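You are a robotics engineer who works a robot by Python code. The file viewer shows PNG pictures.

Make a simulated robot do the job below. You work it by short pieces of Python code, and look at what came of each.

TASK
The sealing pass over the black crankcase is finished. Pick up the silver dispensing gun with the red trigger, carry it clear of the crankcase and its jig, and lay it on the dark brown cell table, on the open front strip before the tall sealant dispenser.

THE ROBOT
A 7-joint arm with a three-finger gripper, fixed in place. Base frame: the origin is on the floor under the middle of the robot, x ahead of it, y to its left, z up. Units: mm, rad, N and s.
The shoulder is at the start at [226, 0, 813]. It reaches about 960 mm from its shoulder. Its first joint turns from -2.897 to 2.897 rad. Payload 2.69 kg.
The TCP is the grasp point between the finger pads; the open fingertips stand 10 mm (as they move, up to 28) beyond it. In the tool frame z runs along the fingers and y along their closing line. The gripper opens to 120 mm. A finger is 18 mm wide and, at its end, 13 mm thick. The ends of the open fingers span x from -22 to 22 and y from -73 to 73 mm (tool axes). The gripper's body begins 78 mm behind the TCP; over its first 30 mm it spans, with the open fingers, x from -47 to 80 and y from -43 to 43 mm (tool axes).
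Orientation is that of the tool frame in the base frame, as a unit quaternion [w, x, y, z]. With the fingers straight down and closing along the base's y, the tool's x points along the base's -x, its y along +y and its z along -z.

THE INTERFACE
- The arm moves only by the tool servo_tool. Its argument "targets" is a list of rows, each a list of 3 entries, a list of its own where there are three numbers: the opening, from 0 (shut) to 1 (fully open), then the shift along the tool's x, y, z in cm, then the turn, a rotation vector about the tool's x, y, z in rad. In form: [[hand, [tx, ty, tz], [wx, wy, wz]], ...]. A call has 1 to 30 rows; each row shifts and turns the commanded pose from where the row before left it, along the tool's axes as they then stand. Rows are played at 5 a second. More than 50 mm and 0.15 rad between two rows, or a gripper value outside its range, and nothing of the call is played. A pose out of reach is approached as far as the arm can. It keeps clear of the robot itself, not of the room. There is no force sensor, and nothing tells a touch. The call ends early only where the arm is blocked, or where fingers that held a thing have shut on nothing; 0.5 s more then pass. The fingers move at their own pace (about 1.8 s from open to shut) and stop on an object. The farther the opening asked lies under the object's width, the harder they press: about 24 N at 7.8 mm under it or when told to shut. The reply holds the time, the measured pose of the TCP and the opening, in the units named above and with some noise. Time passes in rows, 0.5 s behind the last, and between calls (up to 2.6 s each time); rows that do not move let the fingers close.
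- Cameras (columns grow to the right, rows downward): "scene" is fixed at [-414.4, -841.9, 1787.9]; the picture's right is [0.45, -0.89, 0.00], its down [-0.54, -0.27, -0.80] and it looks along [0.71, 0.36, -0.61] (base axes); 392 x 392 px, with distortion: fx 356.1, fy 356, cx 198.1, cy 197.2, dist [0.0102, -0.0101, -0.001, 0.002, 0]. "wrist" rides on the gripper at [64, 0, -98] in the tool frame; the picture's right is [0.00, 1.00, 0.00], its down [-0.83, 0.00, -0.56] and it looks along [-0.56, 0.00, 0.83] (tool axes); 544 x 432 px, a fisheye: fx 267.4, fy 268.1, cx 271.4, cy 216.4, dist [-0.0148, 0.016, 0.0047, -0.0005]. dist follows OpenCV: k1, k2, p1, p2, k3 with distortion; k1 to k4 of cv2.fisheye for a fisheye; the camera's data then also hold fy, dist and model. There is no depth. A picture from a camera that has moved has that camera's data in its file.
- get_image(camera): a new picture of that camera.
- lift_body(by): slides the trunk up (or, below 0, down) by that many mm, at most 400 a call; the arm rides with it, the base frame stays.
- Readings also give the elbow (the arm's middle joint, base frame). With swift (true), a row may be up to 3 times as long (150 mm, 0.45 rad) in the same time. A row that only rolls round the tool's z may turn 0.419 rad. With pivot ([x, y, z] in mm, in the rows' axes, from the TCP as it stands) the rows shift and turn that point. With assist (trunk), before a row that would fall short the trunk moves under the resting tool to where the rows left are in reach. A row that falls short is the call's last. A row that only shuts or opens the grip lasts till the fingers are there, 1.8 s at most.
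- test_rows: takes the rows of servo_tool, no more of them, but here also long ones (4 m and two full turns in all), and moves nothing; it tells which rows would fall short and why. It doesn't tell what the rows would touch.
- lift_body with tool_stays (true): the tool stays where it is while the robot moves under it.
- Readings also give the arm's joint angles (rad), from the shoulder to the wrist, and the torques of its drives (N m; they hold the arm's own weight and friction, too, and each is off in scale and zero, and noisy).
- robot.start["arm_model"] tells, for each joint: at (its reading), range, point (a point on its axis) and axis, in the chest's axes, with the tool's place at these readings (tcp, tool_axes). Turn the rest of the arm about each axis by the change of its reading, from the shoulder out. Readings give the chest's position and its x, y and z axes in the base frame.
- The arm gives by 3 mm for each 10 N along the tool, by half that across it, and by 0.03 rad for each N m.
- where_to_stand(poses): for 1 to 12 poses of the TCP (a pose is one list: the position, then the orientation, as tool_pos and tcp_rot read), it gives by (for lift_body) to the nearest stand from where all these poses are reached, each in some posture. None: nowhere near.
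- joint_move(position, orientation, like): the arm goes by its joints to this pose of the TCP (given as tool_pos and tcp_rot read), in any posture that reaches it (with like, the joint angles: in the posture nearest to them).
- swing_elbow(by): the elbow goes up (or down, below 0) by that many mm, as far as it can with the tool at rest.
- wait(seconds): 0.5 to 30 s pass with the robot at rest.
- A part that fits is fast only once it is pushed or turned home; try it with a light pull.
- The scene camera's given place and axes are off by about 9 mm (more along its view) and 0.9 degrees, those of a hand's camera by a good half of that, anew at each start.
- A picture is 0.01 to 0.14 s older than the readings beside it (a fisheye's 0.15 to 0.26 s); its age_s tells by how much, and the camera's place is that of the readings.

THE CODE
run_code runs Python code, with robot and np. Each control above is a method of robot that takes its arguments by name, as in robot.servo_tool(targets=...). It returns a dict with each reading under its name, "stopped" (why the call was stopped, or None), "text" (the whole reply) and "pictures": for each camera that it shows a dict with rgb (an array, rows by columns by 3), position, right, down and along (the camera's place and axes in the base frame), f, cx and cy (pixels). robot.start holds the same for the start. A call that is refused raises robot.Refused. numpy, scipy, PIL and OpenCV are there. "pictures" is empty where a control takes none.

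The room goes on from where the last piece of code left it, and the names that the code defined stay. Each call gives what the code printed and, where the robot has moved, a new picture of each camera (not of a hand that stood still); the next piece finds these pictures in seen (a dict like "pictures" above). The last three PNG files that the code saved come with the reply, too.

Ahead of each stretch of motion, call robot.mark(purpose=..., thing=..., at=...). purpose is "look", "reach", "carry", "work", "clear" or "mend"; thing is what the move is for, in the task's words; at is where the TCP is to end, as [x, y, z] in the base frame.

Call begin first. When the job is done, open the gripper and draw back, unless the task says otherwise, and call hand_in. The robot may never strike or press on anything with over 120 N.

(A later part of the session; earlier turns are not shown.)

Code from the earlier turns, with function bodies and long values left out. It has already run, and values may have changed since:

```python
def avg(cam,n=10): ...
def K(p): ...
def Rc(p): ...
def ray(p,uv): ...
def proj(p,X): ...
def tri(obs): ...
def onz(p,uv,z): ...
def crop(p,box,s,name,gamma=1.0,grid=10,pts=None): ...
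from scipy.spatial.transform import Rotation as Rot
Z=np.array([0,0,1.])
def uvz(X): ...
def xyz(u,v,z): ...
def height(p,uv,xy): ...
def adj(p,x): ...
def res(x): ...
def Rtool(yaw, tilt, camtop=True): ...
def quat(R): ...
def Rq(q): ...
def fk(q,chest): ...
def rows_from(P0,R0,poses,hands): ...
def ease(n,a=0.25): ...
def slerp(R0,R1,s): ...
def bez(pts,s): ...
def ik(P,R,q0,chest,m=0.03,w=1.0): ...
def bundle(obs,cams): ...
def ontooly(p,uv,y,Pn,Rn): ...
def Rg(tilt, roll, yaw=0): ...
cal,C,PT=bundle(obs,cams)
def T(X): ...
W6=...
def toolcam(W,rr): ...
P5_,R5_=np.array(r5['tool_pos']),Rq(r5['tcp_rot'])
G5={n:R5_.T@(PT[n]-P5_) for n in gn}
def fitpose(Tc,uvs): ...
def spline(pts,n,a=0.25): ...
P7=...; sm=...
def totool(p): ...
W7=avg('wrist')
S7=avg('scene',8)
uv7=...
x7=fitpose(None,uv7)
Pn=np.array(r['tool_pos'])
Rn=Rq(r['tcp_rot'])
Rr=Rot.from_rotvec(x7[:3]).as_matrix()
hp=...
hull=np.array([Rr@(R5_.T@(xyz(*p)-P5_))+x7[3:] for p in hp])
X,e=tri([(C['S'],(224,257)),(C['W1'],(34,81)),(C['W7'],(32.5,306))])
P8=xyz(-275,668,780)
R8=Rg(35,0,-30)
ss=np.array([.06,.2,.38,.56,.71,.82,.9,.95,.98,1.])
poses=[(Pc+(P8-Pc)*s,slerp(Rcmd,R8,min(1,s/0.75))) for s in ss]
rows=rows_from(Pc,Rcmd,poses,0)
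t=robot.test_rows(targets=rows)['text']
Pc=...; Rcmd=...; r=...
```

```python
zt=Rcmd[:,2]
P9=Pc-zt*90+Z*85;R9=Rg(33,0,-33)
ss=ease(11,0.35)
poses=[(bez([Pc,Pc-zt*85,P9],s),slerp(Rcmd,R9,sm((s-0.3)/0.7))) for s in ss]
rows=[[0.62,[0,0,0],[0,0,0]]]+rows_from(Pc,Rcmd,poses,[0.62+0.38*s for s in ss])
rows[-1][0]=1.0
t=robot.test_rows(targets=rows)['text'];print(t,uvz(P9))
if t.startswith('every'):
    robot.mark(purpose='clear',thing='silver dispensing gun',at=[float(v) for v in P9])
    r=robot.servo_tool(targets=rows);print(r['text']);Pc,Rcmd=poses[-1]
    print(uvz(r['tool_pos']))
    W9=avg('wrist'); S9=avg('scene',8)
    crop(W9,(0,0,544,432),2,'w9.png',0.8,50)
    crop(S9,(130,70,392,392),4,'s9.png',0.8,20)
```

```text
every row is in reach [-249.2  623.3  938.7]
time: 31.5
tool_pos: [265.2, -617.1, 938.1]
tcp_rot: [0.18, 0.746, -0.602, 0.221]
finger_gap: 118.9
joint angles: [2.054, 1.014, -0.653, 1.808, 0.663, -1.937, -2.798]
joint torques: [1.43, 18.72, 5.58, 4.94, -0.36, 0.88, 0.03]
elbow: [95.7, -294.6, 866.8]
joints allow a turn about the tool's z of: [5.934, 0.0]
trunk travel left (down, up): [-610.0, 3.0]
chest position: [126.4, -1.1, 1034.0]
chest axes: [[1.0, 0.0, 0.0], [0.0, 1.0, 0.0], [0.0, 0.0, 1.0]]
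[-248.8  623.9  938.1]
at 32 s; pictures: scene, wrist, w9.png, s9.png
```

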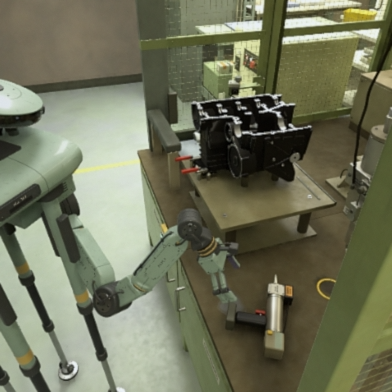

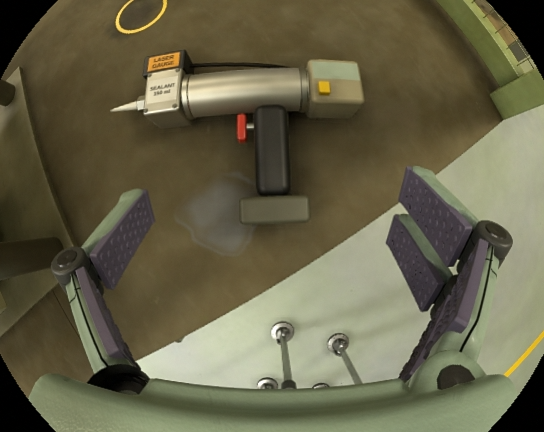

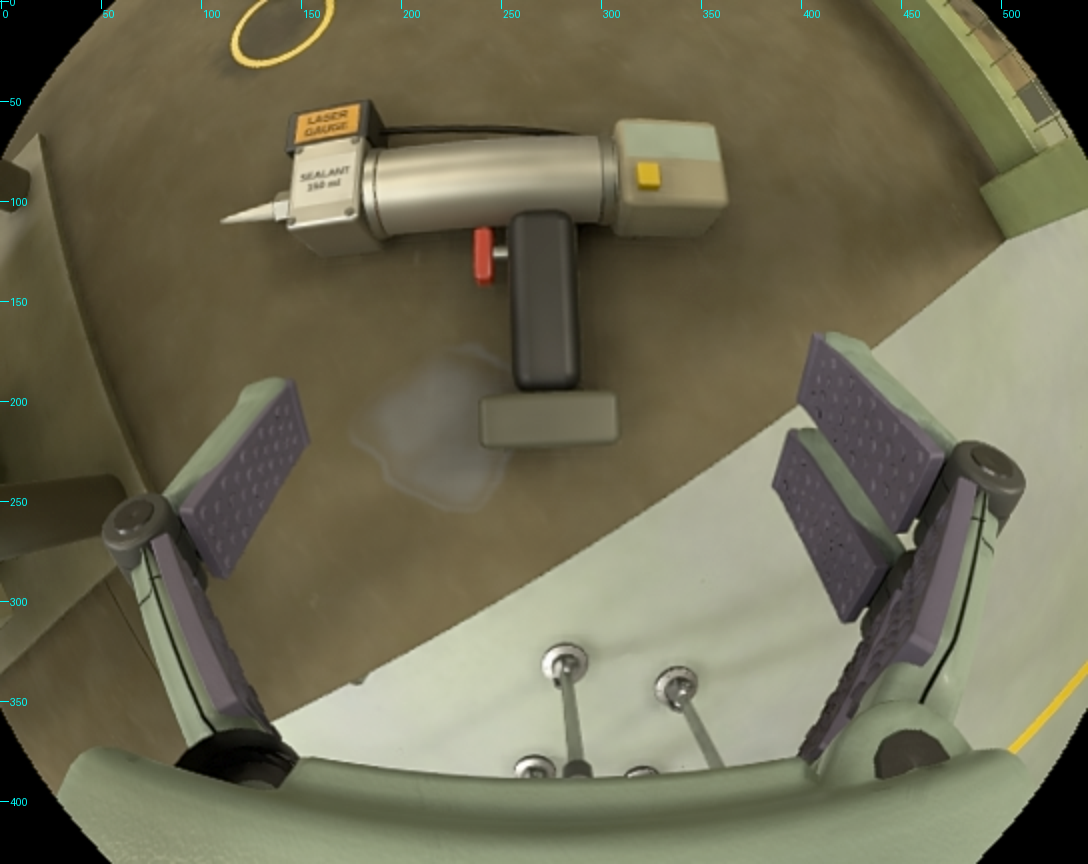

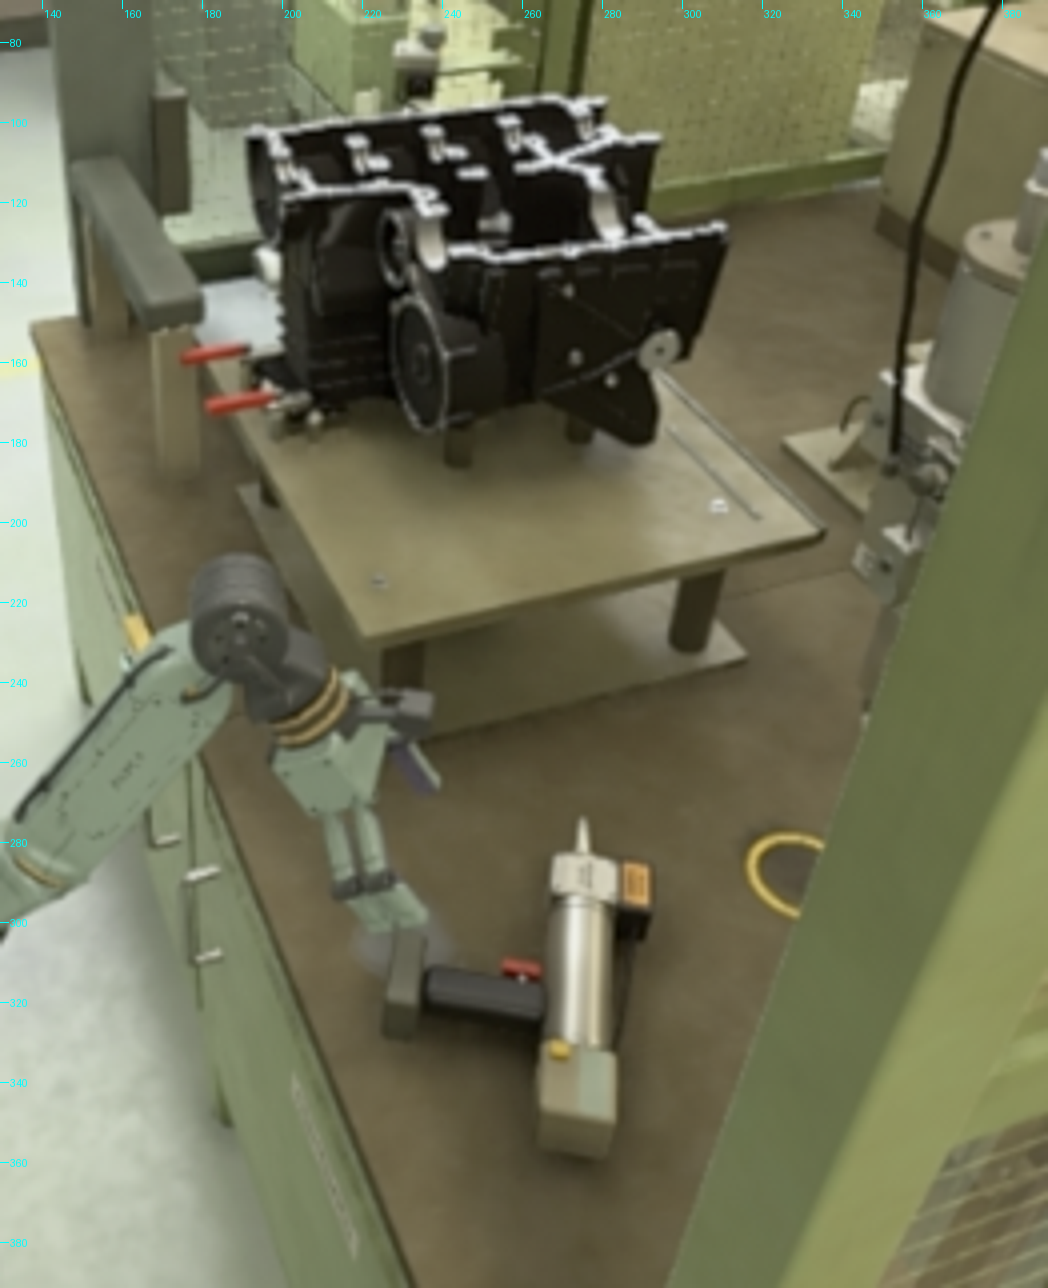

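Request:
hand_in()

```text
Handed in.
```

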